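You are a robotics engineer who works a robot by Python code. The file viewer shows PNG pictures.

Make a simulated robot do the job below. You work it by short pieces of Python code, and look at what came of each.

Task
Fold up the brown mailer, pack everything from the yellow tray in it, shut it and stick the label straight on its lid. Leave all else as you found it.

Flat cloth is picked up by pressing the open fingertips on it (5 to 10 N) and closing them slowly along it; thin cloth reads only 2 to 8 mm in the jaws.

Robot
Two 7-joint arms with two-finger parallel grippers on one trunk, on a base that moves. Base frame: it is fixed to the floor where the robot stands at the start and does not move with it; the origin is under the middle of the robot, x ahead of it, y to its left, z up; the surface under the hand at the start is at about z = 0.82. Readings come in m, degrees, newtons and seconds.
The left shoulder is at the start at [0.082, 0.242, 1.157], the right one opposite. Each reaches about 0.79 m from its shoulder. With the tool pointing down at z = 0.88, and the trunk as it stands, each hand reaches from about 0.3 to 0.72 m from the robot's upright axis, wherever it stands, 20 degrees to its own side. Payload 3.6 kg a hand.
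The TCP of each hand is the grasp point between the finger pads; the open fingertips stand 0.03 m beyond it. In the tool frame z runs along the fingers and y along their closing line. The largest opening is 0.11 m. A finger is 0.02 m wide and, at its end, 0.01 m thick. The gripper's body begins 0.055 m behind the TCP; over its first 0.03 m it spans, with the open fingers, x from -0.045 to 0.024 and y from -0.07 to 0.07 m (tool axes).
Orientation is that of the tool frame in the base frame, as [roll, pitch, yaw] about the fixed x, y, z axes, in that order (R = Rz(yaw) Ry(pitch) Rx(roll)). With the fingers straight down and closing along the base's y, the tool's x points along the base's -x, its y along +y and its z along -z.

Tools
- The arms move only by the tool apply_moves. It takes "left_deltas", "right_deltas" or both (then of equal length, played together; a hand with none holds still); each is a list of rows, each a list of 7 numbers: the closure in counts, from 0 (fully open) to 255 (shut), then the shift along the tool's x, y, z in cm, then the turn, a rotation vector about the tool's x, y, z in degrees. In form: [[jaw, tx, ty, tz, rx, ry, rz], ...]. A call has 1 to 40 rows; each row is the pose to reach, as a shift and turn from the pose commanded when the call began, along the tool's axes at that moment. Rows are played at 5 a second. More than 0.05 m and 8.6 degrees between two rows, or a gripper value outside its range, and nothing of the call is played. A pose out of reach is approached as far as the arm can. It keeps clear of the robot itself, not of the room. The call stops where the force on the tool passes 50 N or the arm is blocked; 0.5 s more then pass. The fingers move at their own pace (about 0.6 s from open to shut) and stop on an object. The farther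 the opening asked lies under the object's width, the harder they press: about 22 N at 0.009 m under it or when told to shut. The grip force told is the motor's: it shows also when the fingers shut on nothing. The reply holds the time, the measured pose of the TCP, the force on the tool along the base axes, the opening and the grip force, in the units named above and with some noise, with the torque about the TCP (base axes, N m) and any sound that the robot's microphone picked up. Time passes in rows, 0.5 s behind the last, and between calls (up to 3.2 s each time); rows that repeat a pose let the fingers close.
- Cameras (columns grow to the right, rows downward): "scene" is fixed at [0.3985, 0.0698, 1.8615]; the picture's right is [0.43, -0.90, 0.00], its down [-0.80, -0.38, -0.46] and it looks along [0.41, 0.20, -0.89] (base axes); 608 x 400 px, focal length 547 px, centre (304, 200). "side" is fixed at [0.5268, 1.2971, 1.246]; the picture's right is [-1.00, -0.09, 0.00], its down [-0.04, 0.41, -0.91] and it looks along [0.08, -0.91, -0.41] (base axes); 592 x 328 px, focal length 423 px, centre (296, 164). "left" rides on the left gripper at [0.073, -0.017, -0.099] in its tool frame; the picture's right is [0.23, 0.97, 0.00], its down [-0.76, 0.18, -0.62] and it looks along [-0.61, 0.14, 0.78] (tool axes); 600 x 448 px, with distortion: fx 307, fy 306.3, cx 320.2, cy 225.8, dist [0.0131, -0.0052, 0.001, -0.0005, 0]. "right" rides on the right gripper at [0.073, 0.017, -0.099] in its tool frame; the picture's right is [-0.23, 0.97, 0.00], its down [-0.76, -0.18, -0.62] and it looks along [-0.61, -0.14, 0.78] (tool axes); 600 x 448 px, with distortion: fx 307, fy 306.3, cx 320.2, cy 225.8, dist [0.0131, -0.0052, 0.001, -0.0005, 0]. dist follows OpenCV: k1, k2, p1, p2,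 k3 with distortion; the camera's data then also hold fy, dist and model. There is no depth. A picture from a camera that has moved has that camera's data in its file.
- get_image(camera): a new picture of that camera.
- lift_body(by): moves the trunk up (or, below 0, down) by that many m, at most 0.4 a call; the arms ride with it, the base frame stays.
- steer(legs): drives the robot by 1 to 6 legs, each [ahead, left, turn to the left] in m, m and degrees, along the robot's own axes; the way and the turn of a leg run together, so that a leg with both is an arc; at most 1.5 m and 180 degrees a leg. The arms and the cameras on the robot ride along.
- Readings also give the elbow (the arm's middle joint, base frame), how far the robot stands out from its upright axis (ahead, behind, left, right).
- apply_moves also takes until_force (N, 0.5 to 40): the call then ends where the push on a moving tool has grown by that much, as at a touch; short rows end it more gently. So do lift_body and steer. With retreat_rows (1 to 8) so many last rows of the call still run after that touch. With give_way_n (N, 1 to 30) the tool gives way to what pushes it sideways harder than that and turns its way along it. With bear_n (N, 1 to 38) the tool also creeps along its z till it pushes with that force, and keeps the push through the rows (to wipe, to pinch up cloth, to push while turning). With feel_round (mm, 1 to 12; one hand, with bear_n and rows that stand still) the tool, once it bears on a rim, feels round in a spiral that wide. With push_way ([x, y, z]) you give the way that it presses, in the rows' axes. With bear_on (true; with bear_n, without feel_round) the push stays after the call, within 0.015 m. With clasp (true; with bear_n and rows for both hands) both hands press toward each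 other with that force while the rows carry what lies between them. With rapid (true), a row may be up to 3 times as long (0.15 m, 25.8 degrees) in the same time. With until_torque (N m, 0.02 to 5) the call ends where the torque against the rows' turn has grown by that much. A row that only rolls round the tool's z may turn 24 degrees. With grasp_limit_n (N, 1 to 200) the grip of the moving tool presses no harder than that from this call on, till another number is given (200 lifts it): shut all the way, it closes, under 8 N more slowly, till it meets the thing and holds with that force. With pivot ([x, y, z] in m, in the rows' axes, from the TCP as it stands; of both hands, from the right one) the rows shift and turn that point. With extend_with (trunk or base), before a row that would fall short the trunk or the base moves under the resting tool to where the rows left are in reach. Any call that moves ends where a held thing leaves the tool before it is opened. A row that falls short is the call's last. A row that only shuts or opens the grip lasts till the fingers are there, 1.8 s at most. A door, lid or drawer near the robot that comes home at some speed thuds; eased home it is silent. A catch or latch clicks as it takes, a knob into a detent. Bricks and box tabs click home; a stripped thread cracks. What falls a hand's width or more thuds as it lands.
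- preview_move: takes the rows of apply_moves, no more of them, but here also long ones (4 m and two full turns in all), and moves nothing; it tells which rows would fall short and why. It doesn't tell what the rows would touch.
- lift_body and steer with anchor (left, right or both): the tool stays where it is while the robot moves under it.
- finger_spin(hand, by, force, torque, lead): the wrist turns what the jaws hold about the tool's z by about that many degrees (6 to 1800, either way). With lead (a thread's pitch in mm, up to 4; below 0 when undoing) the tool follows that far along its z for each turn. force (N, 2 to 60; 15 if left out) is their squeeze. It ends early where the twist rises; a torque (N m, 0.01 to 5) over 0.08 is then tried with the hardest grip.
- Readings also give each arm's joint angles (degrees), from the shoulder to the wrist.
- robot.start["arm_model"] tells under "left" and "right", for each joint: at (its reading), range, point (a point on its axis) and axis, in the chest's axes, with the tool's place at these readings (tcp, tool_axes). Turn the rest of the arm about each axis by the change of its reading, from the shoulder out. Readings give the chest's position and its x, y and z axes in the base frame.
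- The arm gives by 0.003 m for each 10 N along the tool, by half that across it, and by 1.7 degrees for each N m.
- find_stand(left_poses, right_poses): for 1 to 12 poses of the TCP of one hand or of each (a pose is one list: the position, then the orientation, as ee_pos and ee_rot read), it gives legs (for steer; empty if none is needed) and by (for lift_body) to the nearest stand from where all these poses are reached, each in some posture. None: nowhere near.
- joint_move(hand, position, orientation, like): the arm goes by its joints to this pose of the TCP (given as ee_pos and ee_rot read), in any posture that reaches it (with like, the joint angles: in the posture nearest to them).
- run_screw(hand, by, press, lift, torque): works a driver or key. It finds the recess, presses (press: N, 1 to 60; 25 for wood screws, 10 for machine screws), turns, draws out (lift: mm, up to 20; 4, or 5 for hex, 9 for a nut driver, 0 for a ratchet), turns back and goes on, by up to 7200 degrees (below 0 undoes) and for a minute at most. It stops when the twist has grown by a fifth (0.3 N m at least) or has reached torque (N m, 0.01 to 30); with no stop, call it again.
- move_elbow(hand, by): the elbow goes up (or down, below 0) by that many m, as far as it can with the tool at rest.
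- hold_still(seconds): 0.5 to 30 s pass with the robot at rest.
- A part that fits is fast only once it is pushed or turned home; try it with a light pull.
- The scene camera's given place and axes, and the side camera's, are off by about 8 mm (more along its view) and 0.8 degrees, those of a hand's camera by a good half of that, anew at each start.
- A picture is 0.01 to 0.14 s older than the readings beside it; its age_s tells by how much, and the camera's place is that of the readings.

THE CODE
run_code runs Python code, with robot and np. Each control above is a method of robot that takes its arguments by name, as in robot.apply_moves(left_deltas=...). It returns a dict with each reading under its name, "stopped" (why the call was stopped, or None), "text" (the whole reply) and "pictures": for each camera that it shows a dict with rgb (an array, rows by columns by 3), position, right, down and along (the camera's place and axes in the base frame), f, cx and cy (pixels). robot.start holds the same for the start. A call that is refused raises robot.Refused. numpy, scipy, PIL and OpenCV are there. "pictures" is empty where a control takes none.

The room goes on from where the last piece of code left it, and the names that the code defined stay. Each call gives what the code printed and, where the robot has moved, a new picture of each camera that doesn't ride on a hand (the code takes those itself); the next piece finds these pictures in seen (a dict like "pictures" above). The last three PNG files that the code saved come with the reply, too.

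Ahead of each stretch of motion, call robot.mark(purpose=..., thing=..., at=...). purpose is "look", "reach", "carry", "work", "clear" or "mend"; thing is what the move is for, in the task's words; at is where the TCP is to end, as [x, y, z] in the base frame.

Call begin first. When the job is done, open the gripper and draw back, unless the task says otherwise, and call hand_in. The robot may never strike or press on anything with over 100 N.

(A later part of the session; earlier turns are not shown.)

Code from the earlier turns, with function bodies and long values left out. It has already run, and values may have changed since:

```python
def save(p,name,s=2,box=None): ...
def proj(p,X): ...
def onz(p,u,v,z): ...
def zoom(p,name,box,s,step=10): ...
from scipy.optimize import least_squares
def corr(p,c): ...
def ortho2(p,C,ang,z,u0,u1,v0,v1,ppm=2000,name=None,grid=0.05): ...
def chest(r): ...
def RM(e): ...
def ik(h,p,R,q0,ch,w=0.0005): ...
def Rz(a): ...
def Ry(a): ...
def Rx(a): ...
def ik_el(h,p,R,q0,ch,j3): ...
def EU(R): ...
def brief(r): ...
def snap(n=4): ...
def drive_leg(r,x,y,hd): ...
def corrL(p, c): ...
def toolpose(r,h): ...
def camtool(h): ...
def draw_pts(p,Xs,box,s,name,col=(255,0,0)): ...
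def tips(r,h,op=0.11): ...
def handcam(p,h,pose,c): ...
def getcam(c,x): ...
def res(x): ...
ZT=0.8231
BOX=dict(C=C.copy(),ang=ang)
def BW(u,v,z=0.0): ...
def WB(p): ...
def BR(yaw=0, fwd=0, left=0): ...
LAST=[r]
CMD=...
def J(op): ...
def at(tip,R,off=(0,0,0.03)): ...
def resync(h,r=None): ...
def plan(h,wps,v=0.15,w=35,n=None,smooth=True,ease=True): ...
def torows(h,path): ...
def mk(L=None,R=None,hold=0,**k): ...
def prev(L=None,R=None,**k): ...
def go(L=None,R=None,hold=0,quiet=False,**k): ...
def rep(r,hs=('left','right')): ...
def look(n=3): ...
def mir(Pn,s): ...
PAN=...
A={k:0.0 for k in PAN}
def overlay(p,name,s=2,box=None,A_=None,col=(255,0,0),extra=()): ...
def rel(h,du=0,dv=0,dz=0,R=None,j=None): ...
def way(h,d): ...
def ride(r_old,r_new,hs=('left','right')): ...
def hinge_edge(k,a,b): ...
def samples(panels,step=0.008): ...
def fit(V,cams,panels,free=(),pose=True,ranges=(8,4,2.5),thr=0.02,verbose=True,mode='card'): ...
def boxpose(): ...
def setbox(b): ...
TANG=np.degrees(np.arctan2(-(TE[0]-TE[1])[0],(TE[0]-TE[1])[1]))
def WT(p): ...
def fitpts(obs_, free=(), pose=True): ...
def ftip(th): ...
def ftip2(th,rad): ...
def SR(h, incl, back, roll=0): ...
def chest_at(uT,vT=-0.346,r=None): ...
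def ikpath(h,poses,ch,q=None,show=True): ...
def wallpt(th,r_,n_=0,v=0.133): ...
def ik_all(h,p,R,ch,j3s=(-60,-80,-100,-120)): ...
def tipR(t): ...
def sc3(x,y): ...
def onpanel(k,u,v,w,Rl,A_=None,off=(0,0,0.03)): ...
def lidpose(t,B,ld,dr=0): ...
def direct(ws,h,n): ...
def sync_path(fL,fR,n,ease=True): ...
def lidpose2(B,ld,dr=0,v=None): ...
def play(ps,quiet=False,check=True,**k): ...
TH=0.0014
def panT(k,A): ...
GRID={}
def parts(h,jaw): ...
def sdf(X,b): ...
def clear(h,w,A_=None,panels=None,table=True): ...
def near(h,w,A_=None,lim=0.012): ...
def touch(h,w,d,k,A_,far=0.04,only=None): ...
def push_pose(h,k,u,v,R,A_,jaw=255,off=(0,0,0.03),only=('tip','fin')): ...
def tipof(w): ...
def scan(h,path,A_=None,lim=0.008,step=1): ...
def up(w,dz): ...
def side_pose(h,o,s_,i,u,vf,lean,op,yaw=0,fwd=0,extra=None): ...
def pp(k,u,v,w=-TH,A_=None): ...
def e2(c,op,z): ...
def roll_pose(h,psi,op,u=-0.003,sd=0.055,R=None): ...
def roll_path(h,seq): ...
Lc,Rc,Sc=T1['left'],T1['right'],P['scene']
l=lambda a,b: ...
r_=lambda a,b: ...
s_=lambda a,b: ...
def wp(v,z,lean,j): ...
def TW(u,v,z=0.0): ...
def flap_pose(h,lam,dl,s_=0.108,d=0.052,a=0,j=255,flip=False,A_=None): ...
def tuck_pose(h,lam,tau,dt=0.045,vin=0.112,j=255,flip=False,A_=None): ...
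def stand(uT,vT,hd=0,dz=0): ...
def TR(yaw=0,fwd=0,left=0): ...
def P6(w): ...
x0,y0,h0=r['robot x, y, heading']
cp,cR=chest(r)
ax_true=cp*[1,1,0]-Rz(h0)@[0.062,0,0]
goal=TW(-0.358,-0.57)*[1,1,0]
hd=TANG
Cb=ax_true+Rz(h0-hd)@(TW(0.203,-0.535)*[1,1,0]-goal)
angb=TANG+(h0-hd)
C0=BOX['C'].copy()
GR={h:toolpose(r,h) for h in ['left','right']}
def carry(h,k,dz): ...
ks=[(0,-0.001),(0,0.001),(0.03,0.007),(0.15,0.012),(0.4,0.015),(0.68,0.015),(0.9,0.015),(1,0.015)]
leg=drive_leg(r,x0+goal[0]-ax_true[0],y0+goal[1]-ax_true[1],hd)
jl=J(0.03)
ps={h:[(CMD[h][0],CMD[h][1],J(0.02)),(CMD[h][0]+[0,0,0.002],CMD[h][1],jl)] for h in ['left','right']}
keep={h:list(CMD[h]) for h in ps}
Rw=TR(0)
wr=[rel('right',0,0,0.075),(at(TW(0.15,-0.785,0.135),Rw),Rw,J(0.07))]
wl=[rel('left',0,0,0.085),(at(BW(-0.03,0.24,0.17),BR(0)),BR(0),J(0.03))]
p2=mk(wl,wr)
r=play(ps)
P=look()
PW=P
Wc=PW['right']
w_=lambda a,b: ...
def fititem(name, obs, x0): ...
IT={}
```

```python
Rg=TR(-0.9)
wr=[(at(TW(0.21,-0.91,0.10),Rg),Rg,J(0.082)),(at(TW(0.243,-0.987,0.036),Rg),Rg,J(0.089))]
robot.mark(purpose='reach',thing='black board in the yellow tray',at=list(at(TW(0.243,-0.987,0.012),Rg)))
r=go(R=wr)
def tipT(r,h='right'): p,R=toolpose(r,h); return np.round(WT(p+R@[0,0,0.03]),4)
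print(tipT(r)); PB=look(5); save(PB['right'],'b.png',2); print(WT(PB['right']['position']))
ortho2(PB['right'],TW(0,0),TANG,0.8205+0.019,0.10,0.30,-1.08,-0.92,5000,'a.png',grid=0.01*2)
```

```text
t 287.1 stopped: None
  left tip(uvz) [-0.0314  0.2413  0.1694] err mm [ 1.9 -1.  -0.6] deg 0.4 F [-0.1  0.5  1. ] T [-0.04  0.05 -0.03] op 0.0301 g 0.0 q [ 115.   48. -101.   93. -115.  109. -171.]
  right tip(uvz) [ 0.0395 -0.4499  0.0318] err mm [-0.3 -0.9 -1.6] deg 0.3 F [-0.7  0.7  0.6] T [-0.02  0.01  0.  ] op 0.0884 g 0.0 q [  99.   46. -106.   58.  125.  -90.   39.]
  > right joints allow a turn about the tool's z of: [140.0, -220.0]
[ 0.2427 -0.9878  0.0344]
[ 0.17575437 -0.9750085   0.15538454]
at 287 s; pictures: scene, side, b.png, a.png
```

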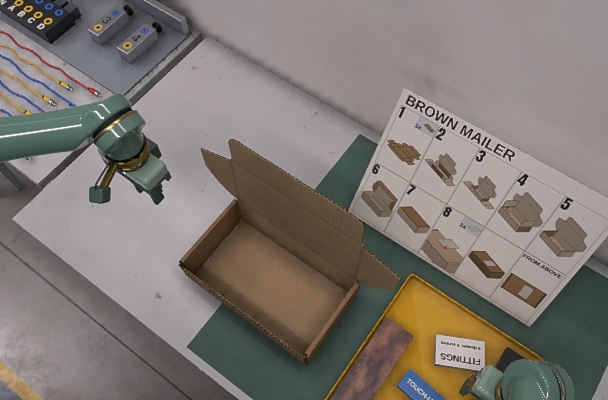

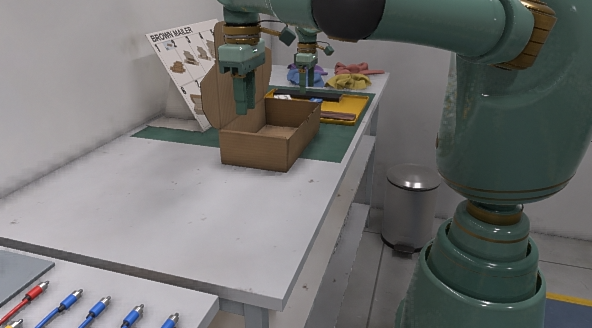

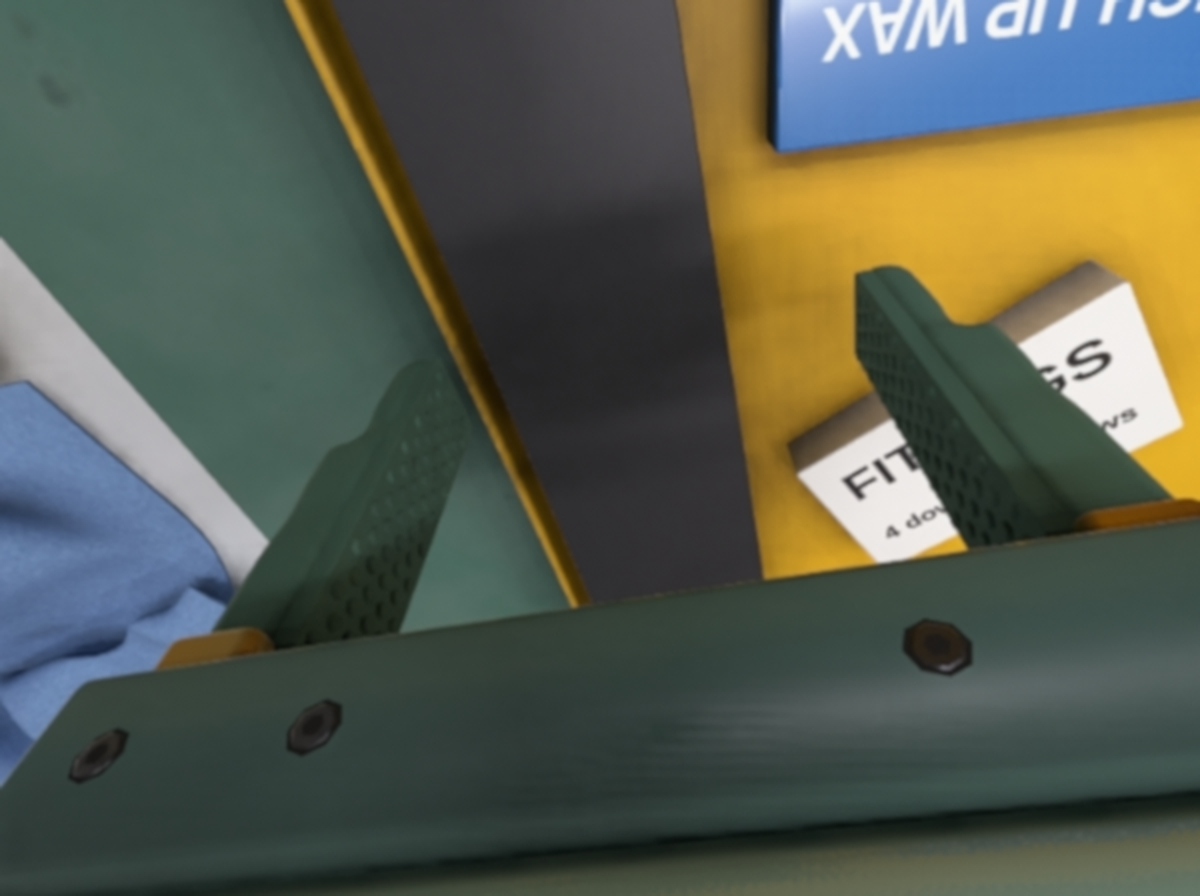

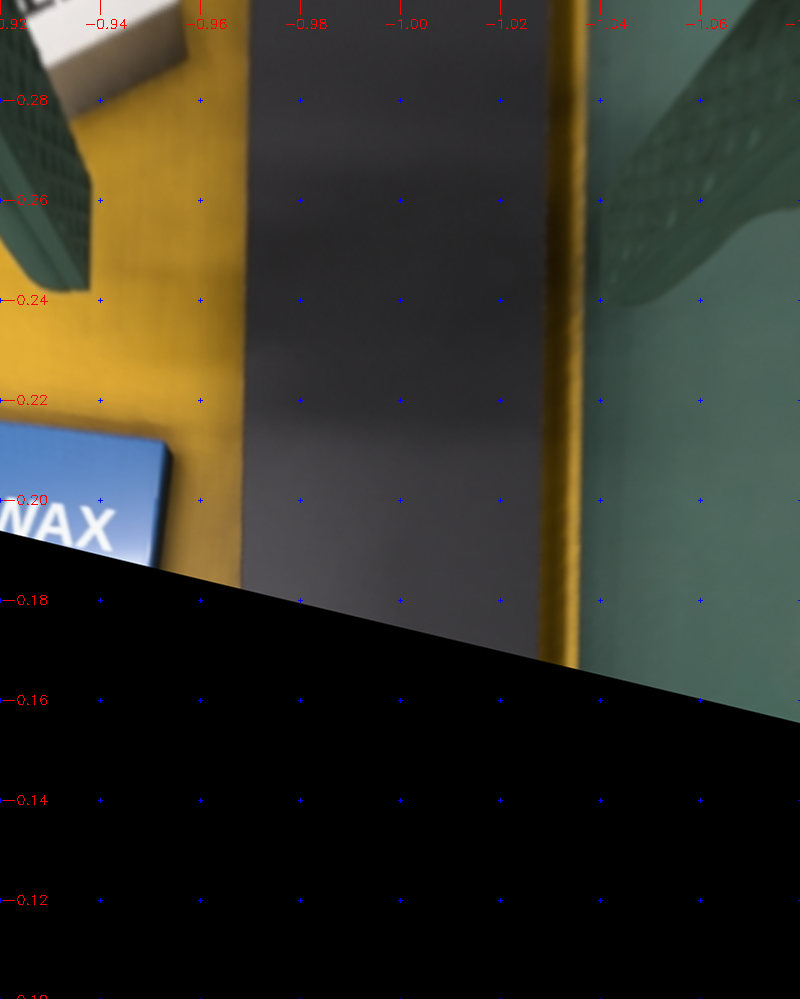

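```python
p0=CMD['right'][0].copy(); j=CMD['right'][2]
dz=np.cumsum([.005,.004,.003,.002,.0015,.0015,.0015,.0015,.0015,.0015,.0015])
r=play({'right':[(p0-[0,0,d],Rg,j) for d in dz]},until_force=2.5)
print(tipT(r)); PB2=look(5); zoom(PB2['right'],'b.png',(170,130,330,260),6)
```

```text
t 289.6 stopped: stopped in row 10 (right hand): the force on the tool changed by as much as was asked; the commanded pose now lies on the row's line, as far along as the tool got
  left tip(uvz) [-0.0315  0.2413  0.1695] err mm [ 1.8 -1.  -0.5] deg 0.4 F [ 0.7  0.6 -0.4] T [-0.02 -0.   -0.02] op 0.0301 g 0.0 q [ 115.   48. -101.   93. -115.  109. -171.]
  right tip(uvz) [ 0.0395 -0.4486  0.0143] err mm [0. 0. 0.] deg 0.0 F [ 0.4 -0.2 -0.3] T [ 0.01 -0.01  0.01] op 0.0884 g 0.1 q [  97.   45. -106.   56.  124.  -88.   37.]
  > right joints allow a turn about the tool's z of: [150.0, -210.0]
  > stopped in row 10 (right hand): the force on the tool changed by as much as was asked; the commanded pose now lies on the row's line, as far along as the tool got
[ 0.2426 -0.9866  0.0169]
at 290 s; pictures: scene, side, b.png
```

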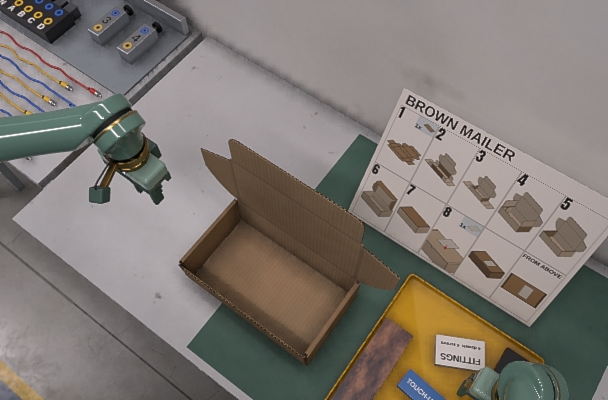

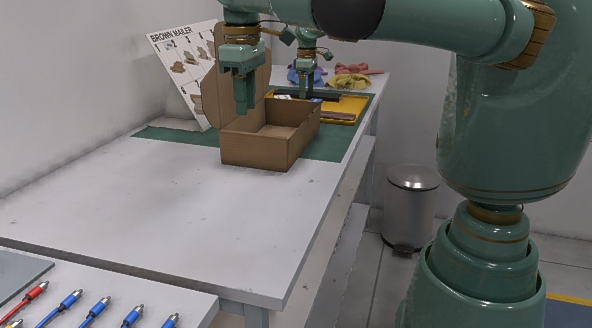

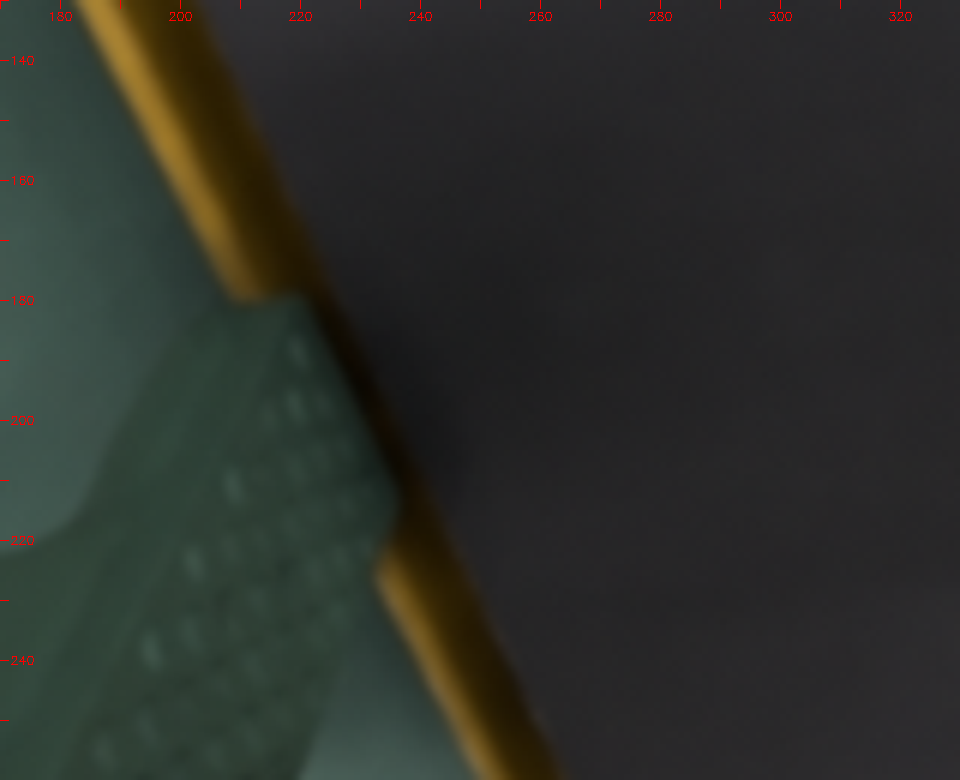

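```python
p0=CMD['right'][0].copy(); Rg=CMD['right'][1]
path=[(p0,Rg,J(o)) for o in (0.083,0.076,0.069,0.063,0.063)]+[(p0-[0,0,d],Rg,J(0.063)) for d in (0.003,0.006,0.009)]
robot.mark(purpose='reach',thing='black board in the yellow tray',at=list(path[-1][0]))
r=play({'right':path},until_force=6)
print(tipT(r))
if not r['stopped']:
    r=play({'right':[(path[-1][0],Rg,255)]}); print(tipT(r))
PB2=look(3); save(PB2['right'],'b.png',2)
```

```text
t 292.4 stopped: None
  left tip(uvz) [-0.0313  0.2412  0.1694] err mm [ 2.1 -1.1 -0.6] deg 0.4 F [ 0.5 -0.1  0.5] T [ 0.   -0.01  0.01] op 0.0301 g 0.1 q [ 115.   48. -101.   93. -115.  109. -171.]
  right tip(uvz) [ 0.0405 -0.449   0.0048] err mm [ 1.  -0.5 -0.5] deg 0.2 F [-0.4  0.4 -0.4] T [-0.03  0.03  0.01] op 0.0629 g 0.1 q [  96.   45. -105.   56.  124.  -86.   37.]
  > right joints allow a turn about the tool's z of: [150.0, -210.0]
[ 0.2437 -0.987   0.0074]
t 294.1 stopped: None
  left tip(uvz) [-0.0313  0.2407  0.1664] err mm [ 2.1 -1.6 -3.6] deg 0.4 F [1.1 0.3 0.4] T [ 0.    0.   -0.01] op 0.0301 g 0.1 q [ 115.   48. -101.   93. -115.  109. -171.]
  right tip(uvz) [ 0.0387 -0.45    0.0049] err mm [-0.8 -1.5 -0.4] deg 0.3 F [0.3 0.2 0.5] T [-0.    0.02 -0.01] op 0.0594 g 21.8 q [  96.   45. -105.   56.  124.  -86.   37.]
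  > left_mean force: [0.08, -0.14, 0.2]
  > right_mean force: [0.02, 0.09, 0.25]
  > right joints allow a turn about the tool's z of: [150.0, -210.0]
[ 0.2419 -0.9879  0.0075]
at 294 s; pictures: scene, side, b.png
```

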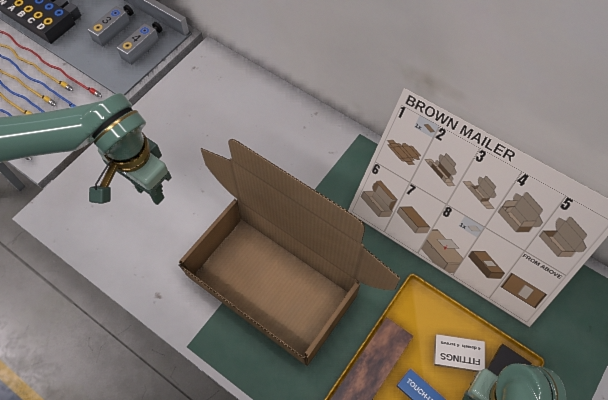

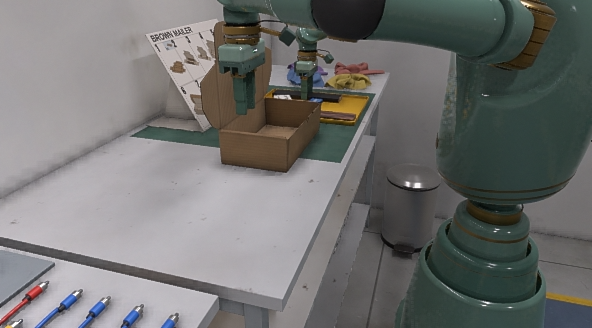

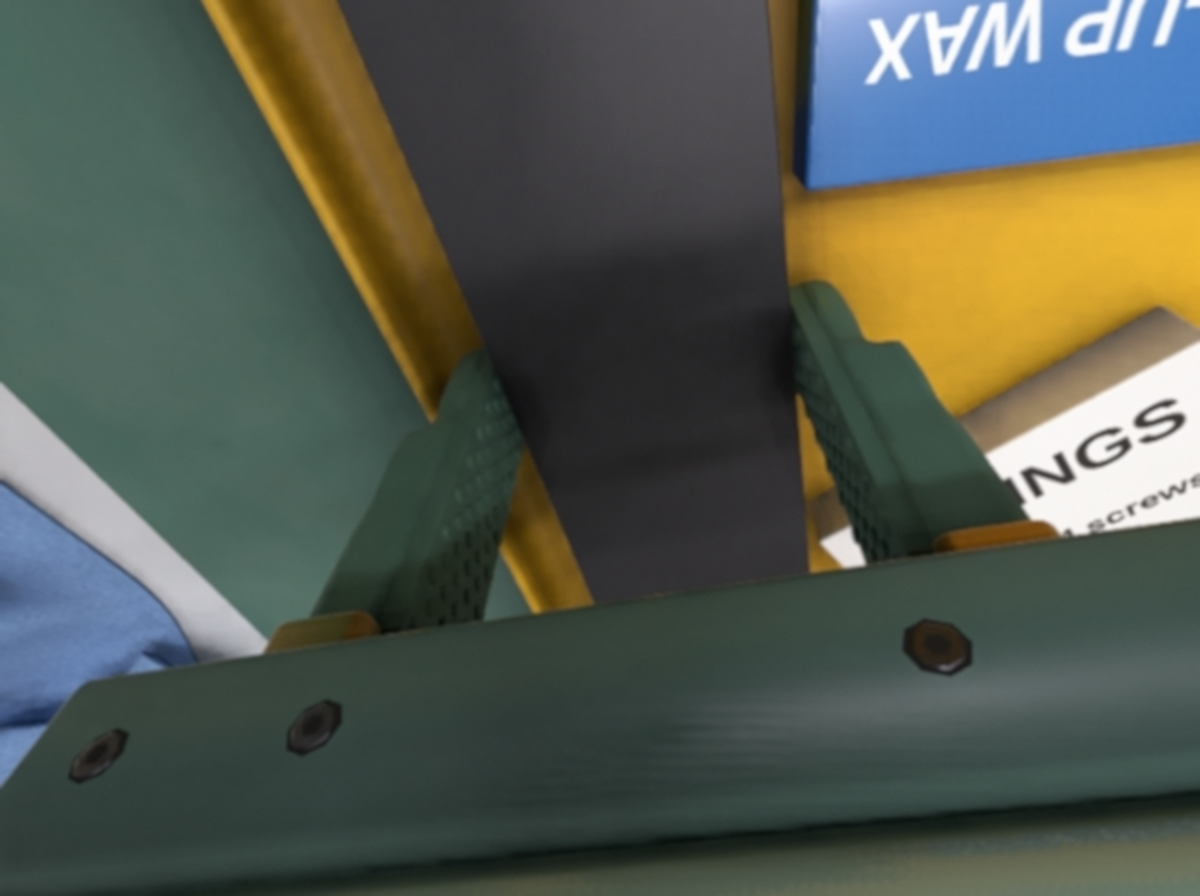

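```python
def itemclear(w,bx,A_=None):
    A_=A_ or A; Rb=Rz(-BOX['ang'])@w[1]; pb=WB(w[0]); out={}
    for k in PAN:
        R,t=panT(k,A_); X=((GRID[k]@R.T+t)-pb)@Rb; out[k]=sdf(X,bx).min()-TH
    k=min(out,key=out.get); return k,round(1000*out[k])
bx=((-.123,.123),(-.03,.03),(0.018,0.034))
R9=BR(90); R5=BR(55); R2=BR(8)
wr=[rel('right',0,0,0.035,j=255),(at(BW(0.005,-0.40,0.085),R2),R2,255),(at(BW(-0.02,-0.27,0.115),R5),R5,255),(at(BW(-0.005,-0.12,0.118),BR(84)),BR(84),255),(at(BW(0.006,-0.015,0.108),R9),R9,255),(at(BW(0.008,0,0.075),R9),R9,255),(at(BW(0.010,0,0.014),R9),R9,255)]
ps=mk(R=wr,v=0.18,w=45)
print(len(ps['right']),[itemclear(w,bx) for w in ps['right']]); scan('right',ps['right'],lim=0.012)
print(robot.preview_move(right_deltas=torows('right',ps['right']))['text'])
```

```text
21 [('dR', 234), ('dR', 222), ('dR', 194), ('dR', 159), ('dR', 122), ('dR', 84), ('dR', 48), ('dR', 25), ('dR', 11), ('dR', 11), ('lid', 22), ('lid', 29), ('sR', 30), ('sR', 30), ('sR', 30), ('sR', 27), ('sR', 22), ('sR', 14), ('iL', 16), ('iL', 16), ('base', 10)]
every row is in reach
at 294 s; pictures: scene, side
```

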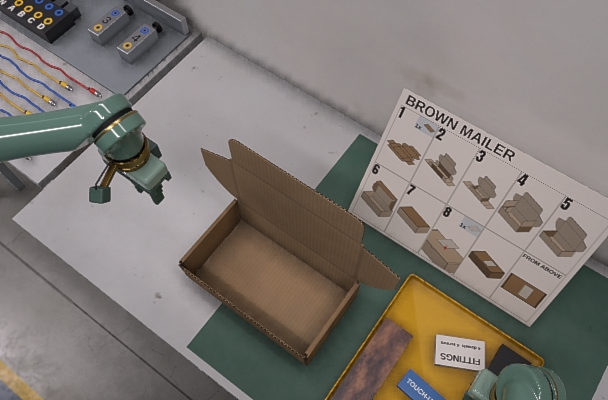

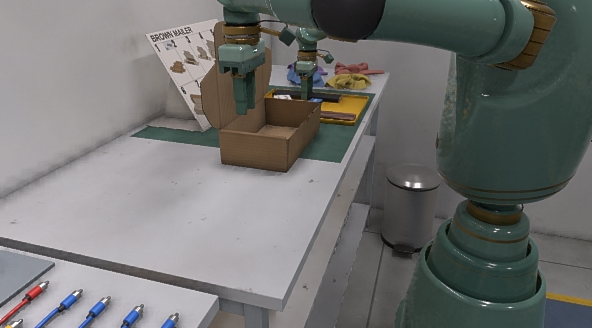

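```python
wr=[rel('right',0,0,0.035,j=255),(at(BW(-0.01,-0.40,0.088),BR(12)),BR(12),255),(at(BW(-0.038,-0.27,0.117),BR(60)),BR(60),255),(at(BW(-0.012,-0.12,0.12),BR(87)),BR(87),255),(at(BW(0.006,-0.008,0.112),R9),R9,255),(at(BW(0.008,0,0.085),R9),R9,255),(at(BW(0.010,0,0.013),R9),R9,255)]
ps=mk(R=wr,v=0.16,w=42)
print(len(ps['right']),[itemclear(w,bx)[1] for w in ps['right']])
robot.mark(purpose='carry',thing='black board',at=list(at(BW(0.010,0,0.004),R9)))
r=play(ps)
P=look(); overlay(P['scene'],'a.png',3,(150,110,450,400)); overlay(P['right'],'b.png',2)
```

```text
25 [236, 227, 209, 181, 149, 117, 84, 57, 42, 30, 25, 30, 31, 32, 32, 32, 32, 31, 30, 27, 22, 17, 16, 16, 9]
t 299.6 stopped: None
  left tip(uvz) [-0.0313  0.2411  0.1665] err mm [ 2.  -1.2 -3.5] deg 0.4 F [ 0.2 -0.7 -0.2] T [-0.02  0.02  0.  ] op 0.0301 g 0.1 q [ 115.   48. -101.   93. -115.  109. -171.]
  right tip(uvz) [ 0.0102 -0.0014  0.0119] err mm [ 0.3 -1.4 -1.1] deg 0.2 F [-0.5  0.5 -1.3] T [ 0.    0.03 -0.02] op 0.0594 g 22.5 q [ 92.  -5. -97.  50. 117. -96.  -6.]
  > right joints allow a turn about the tool's z of: [200.0, -170.0]
at 300 s; pictures: scene, side, a.png, b.png
```

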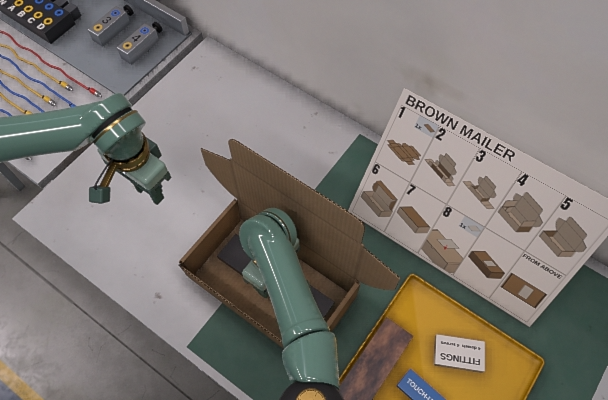

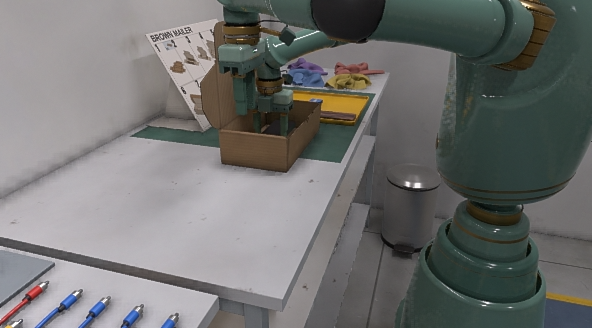

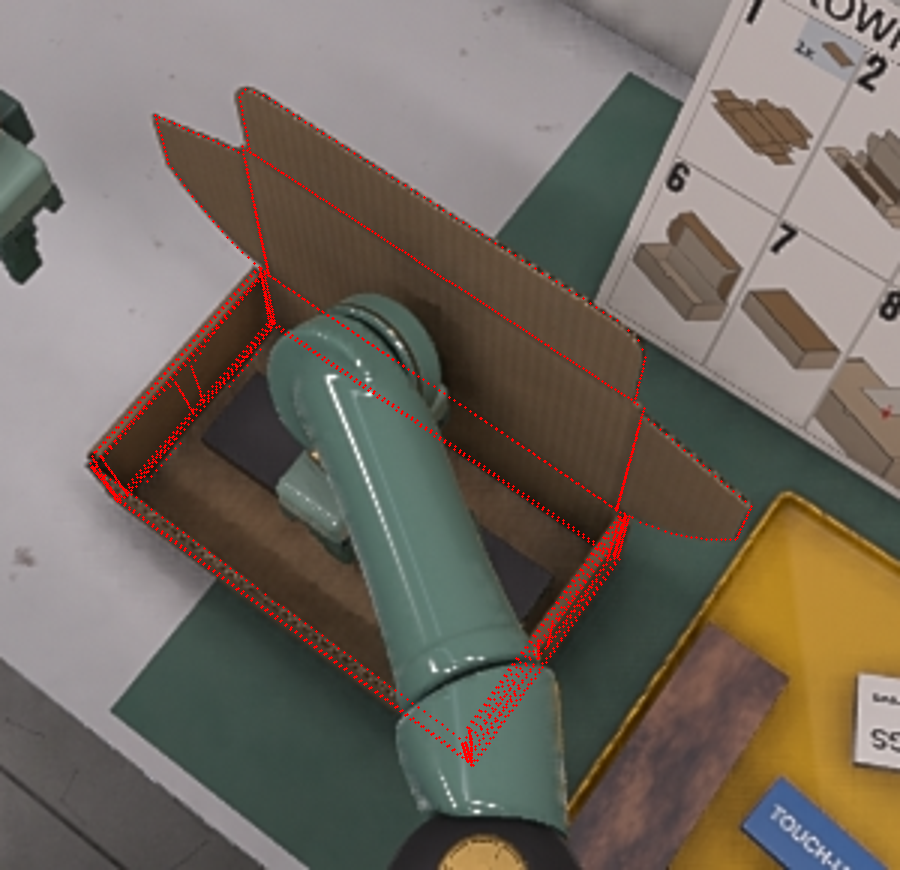

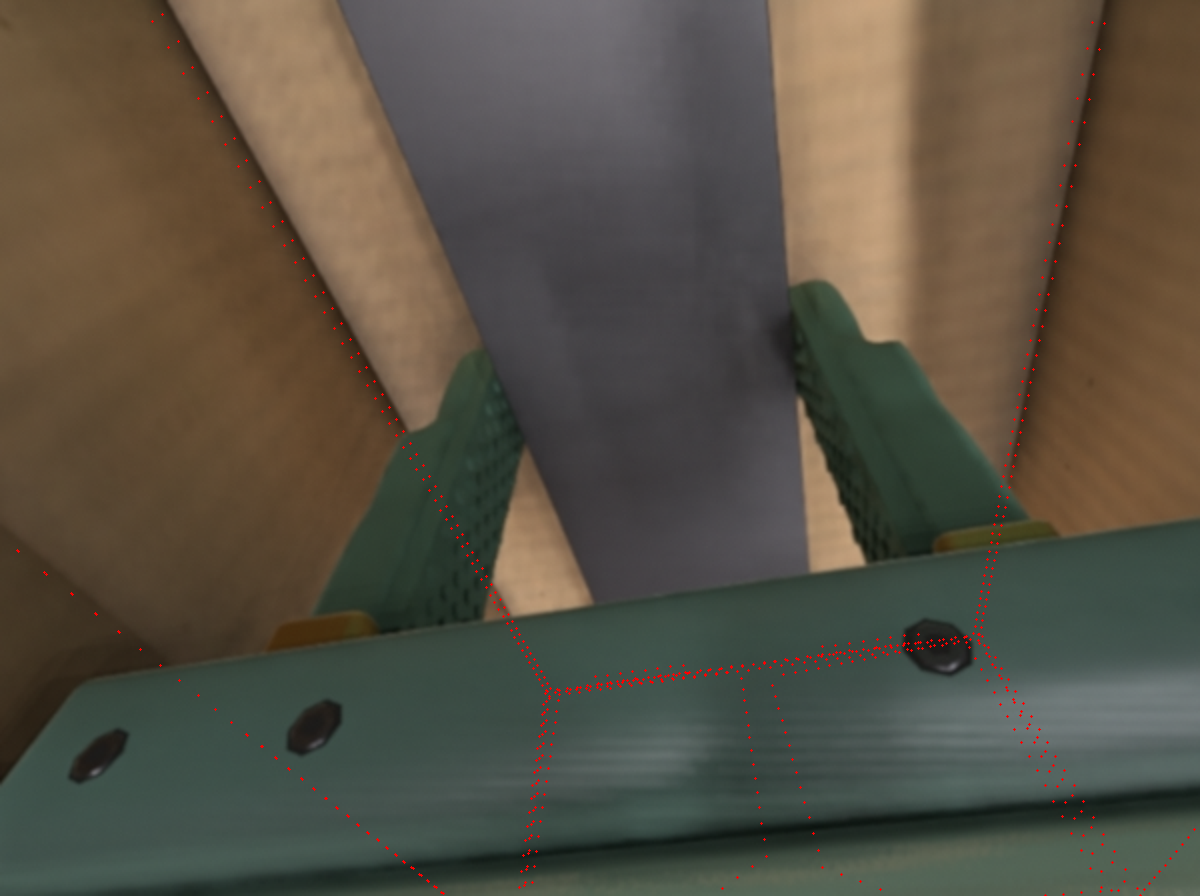

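```python
print([np.round(WB(onz(P['scene'],150+a/3,110+b/3,ZT+0.024)),4) for a,b in [(203,440),(257,373),(553,577)]])
p0=CMD['right'][0].copy()
r=play({'right':[(p0+[0,0.001,-d],R9,255) for d in (0.003,0.0055,0.0075,0.009,0.0105)]},until_force=3)
Rg=TR(-1.2)
wr=[rel('right',0,0,0.0005,j=J(0.072)),rel('right',-0.004,0,0.09,j=J(0.075)),(at(BW(-0.02,-0.10,0.118),BR(55)),BR(55),J(0.08)),(at(BW(-0.044,-0.235,0.10),BR(8)),BR(8),J(0.089)),(at(TW(0.157,-0.7965,0.036),Rg),Rg,J(0.089))]
p1=[wr[0]]; keep=list(CMD['right']); CMD['right']=list(wr[0]); p2=plan('right',wr[1:],v=0.18,w=42); CMD['right']=keep
scan('right',p1+p2,lim=0.008)
robot.mark(purpose='reach',thing='wooden slat in the yellow tray',at=list(at(TW(0.157,-0.7965,0.008),Rg)))
r=play({'right':p1+p2})
print(tipT(r)); PB=look(5); save(PB['right'],'b.png',2)
ortho2(PB['right'],TW(0,0),TANG,0.8205+0.0197,0.08,0.24,-0.87,-0.71,5000,'a.png',grid=0.02)
```

```text
[array([-0.0204,  0.1192,  0.024 ]), array([0.0385, 0.121 , 0.024 ]), array([ 0.0397, -0.1227,  0.024 ])]
t 300.9 stopped: None
  left tip(uvz) [-0.0314  0.2412  0.1663] err mm [ 2.  -1.1 -3.7] deg 0.4 F [-0.4 -0.3  0.2] T [-0.    0.01 -0.02] op 0.0301 g 0.1 q [ 115.   48. -101.   93. -115.  109. -171.]
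  right tip(uvz) [0.0086 0.0009 0.0035] err mm [-1.2 -0.2  1. ] deg 0.1 F [0.1 0.2 0. ] T [0.   0.03 0.  ] op 0.0594 g 22.5 q [ 91.  -6. -98.  49. 116. -95.  -6.]
  > right joints allow a turn about the tool's z of: [200.0, -170.0]
  row 0 [0.01  0.001 0.003] tip+/base:3 tip-/base:3 tip+/table:6 tip-/table:6
t 305.2 stopped: None
  left tip(uvz) [-0.0313  0.2408  0.1664] err mm [ 2.  -1.5 -3.6] deg 0.4 F [-0.1  0.2 -0.7] T [ 0.02 -0.02  0.01] op 0.0301 g 0.1 q [ 115.   48. -101.   93. -115.  109. -171.]
  right tip(uvz) [-0.0465 -0.2614  0.0325] err mm [ 0.3 -2.6 -0.9] deg 0.4 F [ 1.1  0.9 -0.8] T [0.   0.04 0.  ] op 0.0887 g 0.0 q [ 107.   42. -114.   98.  117.  -83.   79.]
  > right joints allow a turn about the tool's z of: [100.0, -260.0]
[ 0.1572 -0.799   0.0351]
at 305 s; pictures: scene, side, b.png, a.png
```

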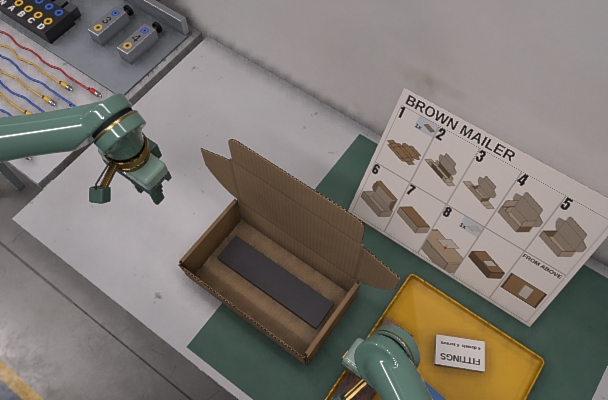

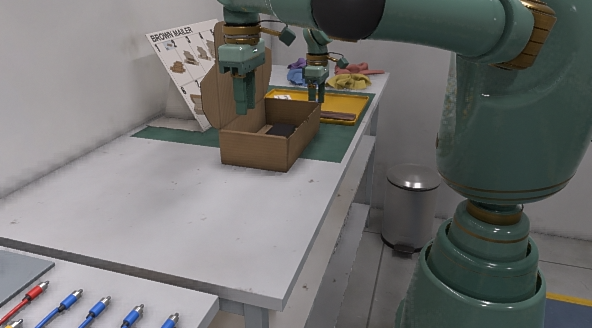

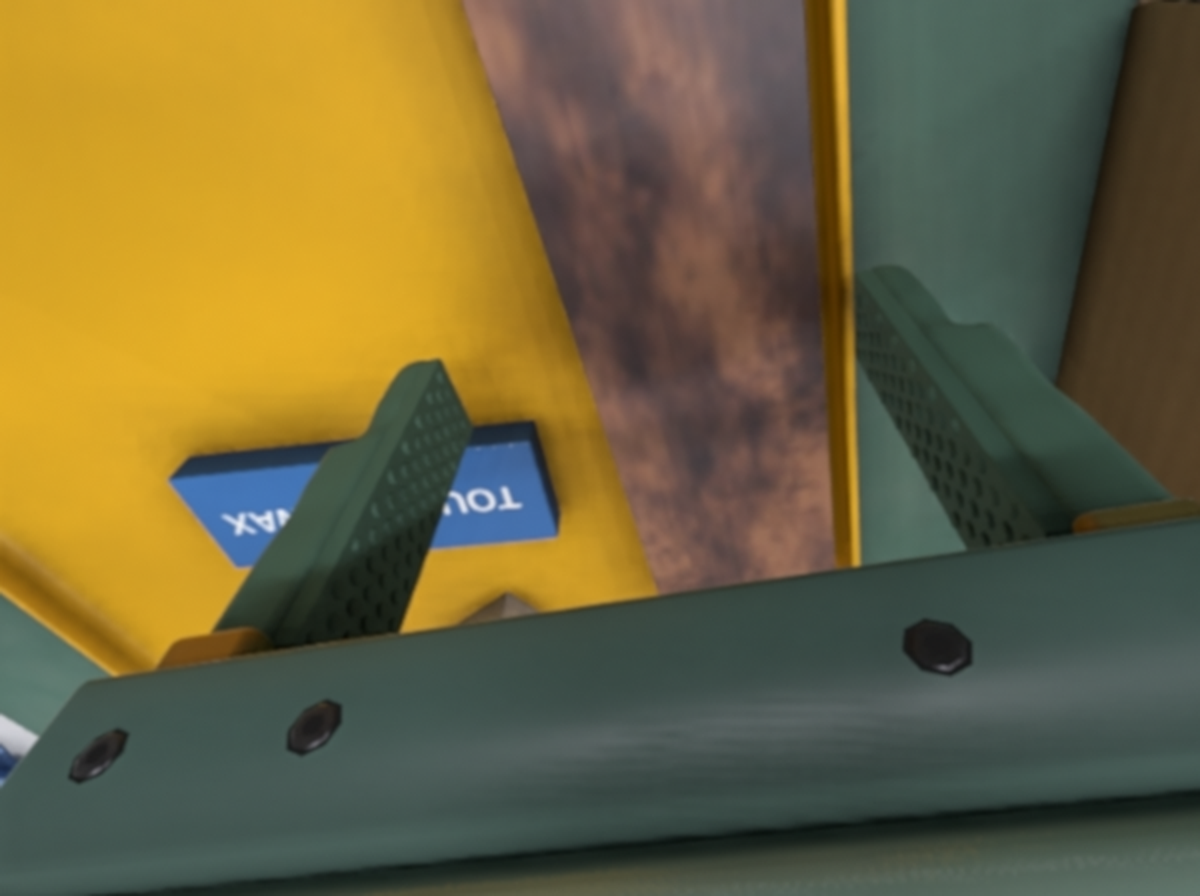

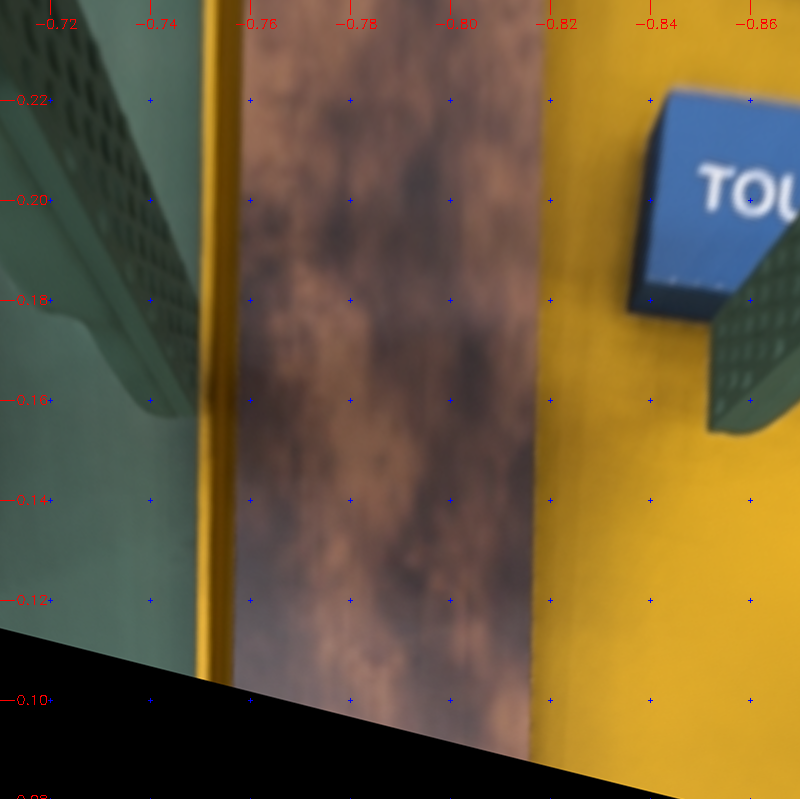

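```python
p0=CMD['right'][0].copy()+Rz(TANG)@[0,0.0005,0]; j=CMD['right'][2]
dz=np.cumsum([.005,.005,.004,.002,.0015,.0015,.0015,.0015,.0015])
r=play({'right':[(p0-[0,0,d],Rg,j) for d in dz]},until_force=2.5); t_=tipT(r); print(t_)
if r['stopped'] and t_[2]<0.018:
    p0=CMD['right'][0].copy(); Rg=CMD['right'][1]
    path=[(p0,Rg,J(o)) for o in (0.083,0.076,0.069,0.063,0.063)]+[(p0-[0,0,d],Rg,J(0.063)) for d in (0.003,0.006,0.009)]
    r=play({'right':path},until_force=6); print(tipT(r))
    if not r['stopped']:
        r=play({'right':[(path[-1][0],Rg,255)]}); print(tipT(r))
PB2=look(3); save(PB2['right'],'b.png',2)
```

```text
t 307.5 stopped: stopped in row 9 (right hand): the force on the tool changed by as much as was asked; the commanded pose now lies on the row's line, as far along as the tool got
  left tip(uvz) [-0.0315  0.2409  0.1664] err mm [ 1.8 -1.5 -3.6] deg 0.4 F [ 0.2 -0.2  0.2] T [-0.04 -0.01 -0.01] op 0.0301 g 0.0 q [ 114.   48. -101.   93. -115.  109. -171.]
  right tip(uvz) [-0.0461 -0.2583  0.0123] err mm [0. 0. 0.] deg 0.0 F [-0.6 -0.9  0.8] T [ 0.02  0.01 -0.02] op 0.0884 g 0.1 q [ 105.   41. -116.   96.  114.  -80.   78.]
  > right joints allow a turn about the tool's z of: [100.0, -260.0]
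  > stopped in row 9 (right hand): the force on the tool changed by as much as was asked; the commanded pose now lies on the row's line, as far along as the tool got
[ 0.1577 -0.7959  0.0149]
t 310.1 stopped: None
  left tip(uvz) [-0.0314  0.2409  0.1664] err mm [ 1.9 -1.4 -3.6] deg 0.4 F [ 0.1 -0.1  0.3] T [-0.03  0.01 -0.01] op 0.0301 g 0.1 q [ 114.   48. -101.   93. -115.  109. -171.]
  right tip(uvz) [-0.0479 -0.2574  0.0026] err mm [-1.9  0.9 -0.7] deg 0.3 F [-0.1 -0.8 -0.3] T [-0.   -0.04 -0.03] op 0.0626 g 0.0 q [ 104.   41. -116.   96.  113.  -79.   78.]
  > right joints allow a turn about the tool's z of: [100.0, -260.0]
[ 0.1558 -0.7951  0.0052]
t 311.0 stopped: None
  left tip(uvz) [-0.0313  0.2408  0.1663] err mm [ 2.  -1.5 -3.7] deg 0.4 F [ 0.4  1.  -0.6] T [0.01 0.02 0.01] op 0.0301 g 0.0 q [ 114.   48. -101.   93. -115.  109. -171.]
  right tip(uvz) [-0.048  -0.2576  0.0028] err mm [-1.9  0.7 -0.5] deg 0.2 F [0.4 0.3 0.3] T [-0.01 -0.02  0.04] op 0.0594 g 21.7 q [ 104.   41. -116.   96.  113.  -79.   78.]
  > left_mean force: [0.05, -0.08, -0.07]
  > right_mean force: [-0.21, -0.17, 0.11]
  > right joints allow a turn about the tool's z of: [100.0, -260.0]
[ 0.1558 -0.7952  0.0054]
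at 311 s; pictures: scene, side, b.png
```

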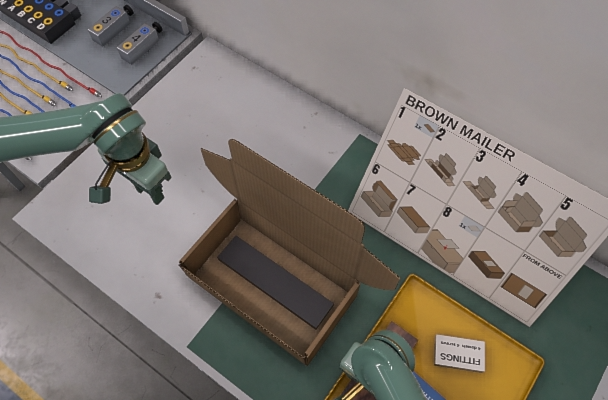

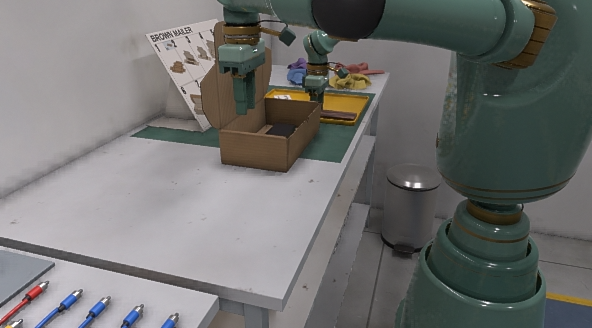

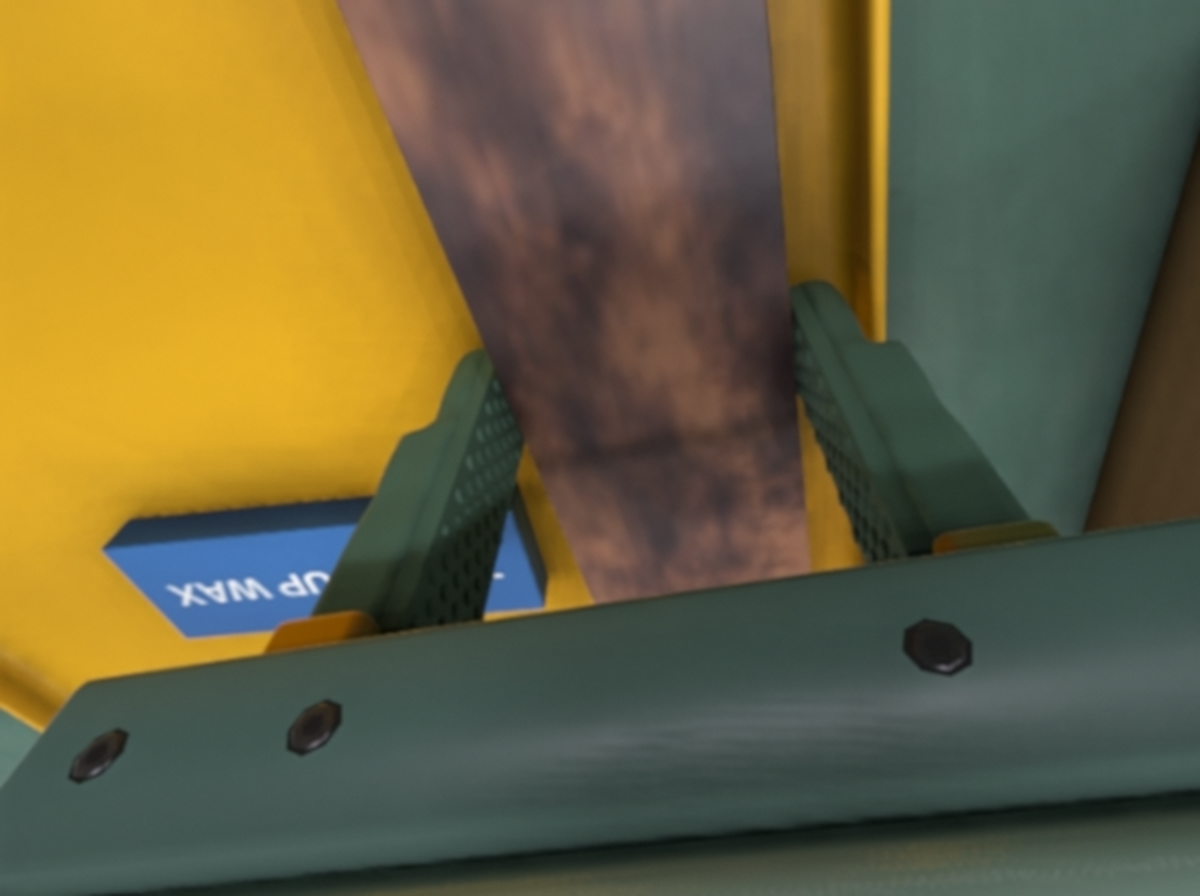

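```python
bx=((-.123,.123),(-.03,.03),(0.015,0.032))
wr=[rel('right',0,0,0.03,j=255),(at(BW(-0.06,-0.258,0.095),BR(8)),BR(8),255),(at(BW(-0.06,-0.21,0.12),BR(48)),BR(48),255),(at(BW(-0.02,-0.10,0.12),BR(85)),BR(85),255),(at(BW(0.006,-0.008,0.112),R9),R9,255),(at(BW(0.008,0,0.085),R9),R9,255),(at(BW(0.009,0,0.026),R9),R9,255)]
ps=mk(R=wr,v=0.16,w=42)
c=[itemclear(w,bx)[1] for w in ps['right']]; print(len(c),c); scan('right',ps['right'],lim=0.012)
assert min(c)>=14
robot.mark(purpose='carry',thing='wooden slat',at=list(at(BW(0.009,0,0.0175),R9)))
r=play(ps)
p0=CMD['right'][0].copy()
r=play({'right':[(p0-[0,0,d],R9,255) for d in (0.003,0.0055,0.0075,0.009,0.0105,0.012)]},until_force=3)
P=look(); overlay(P['scene'],'a.png',3,(150,110,450,400)); save(P['right'],'b.png',2)
```

```text
21 [78, 65, 44, 33, 31, 29, 22, 28, 34, 34, 34, 34, 35, 34, 34, 31, 28, 18, 17, 16, 17]
t 315.7 stopped: None
  left tip(uvz) [-0.0313  0.241   0.1664] err mm [ 2.  -1.3 -3.6] deg 0.4 F [ 0.2  0.  -0.1] T [-0.04  0.03  0.02] op 0.0301 g 0.0 q [ 114.   48. -101.   93. -115.  109. -171.]
  right tip(uvz) [ 0.0092 -0.0001  0.0265] err mm [ 0.1 -0.2  0.5] deg 0.3 F [ 0.4 -0.  -0.9] T [ 0.01 -0.01  0.04] op 0.0594 g 21.9 q [ 93.  -4. -98.  52. 118. -96.  -4.]
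  > right joints allow a turn about the tool's z of: [200.0, -170.0]
t 317.4 stopped: stopped in row 6 (right hand): the force on the tool changed by as much as was asked; the commanded pose now lies on the row's line, as far along as the tool got
  left tip(uvz) [-0.0313  0.241   0.1663] err mm [ 2.  -1.3 -3.7] deg 0.4 F [-0.2 -1.  -0.3] T [0.03 0.01 0.01] op 0.0301 g 0.0 q [ 114.   48. -101.   93. -115.  109. -171.]
  right tip(uvz) [ 0.0068 -0.0006  0.0181] err mm [ 0.1 -0.  -0.6] deg 0.0 F [ 0.4 -0.  -1.9] T [ 0.   -0.02  0.04] op 0.0594 g 22.0 q [ 92.  -4. -98.  51. 117. -95.  -5.]
  > right joints allow a turn about the tool's z of: [200.0, -170.0]
  > stopped in row 6 (right hand): the force on the tool changed by as much as was asked; the commanded pose now lies on the row's line, as far along as the tool got
at 317 s; pictures: scene, side, a.png, b.png
```

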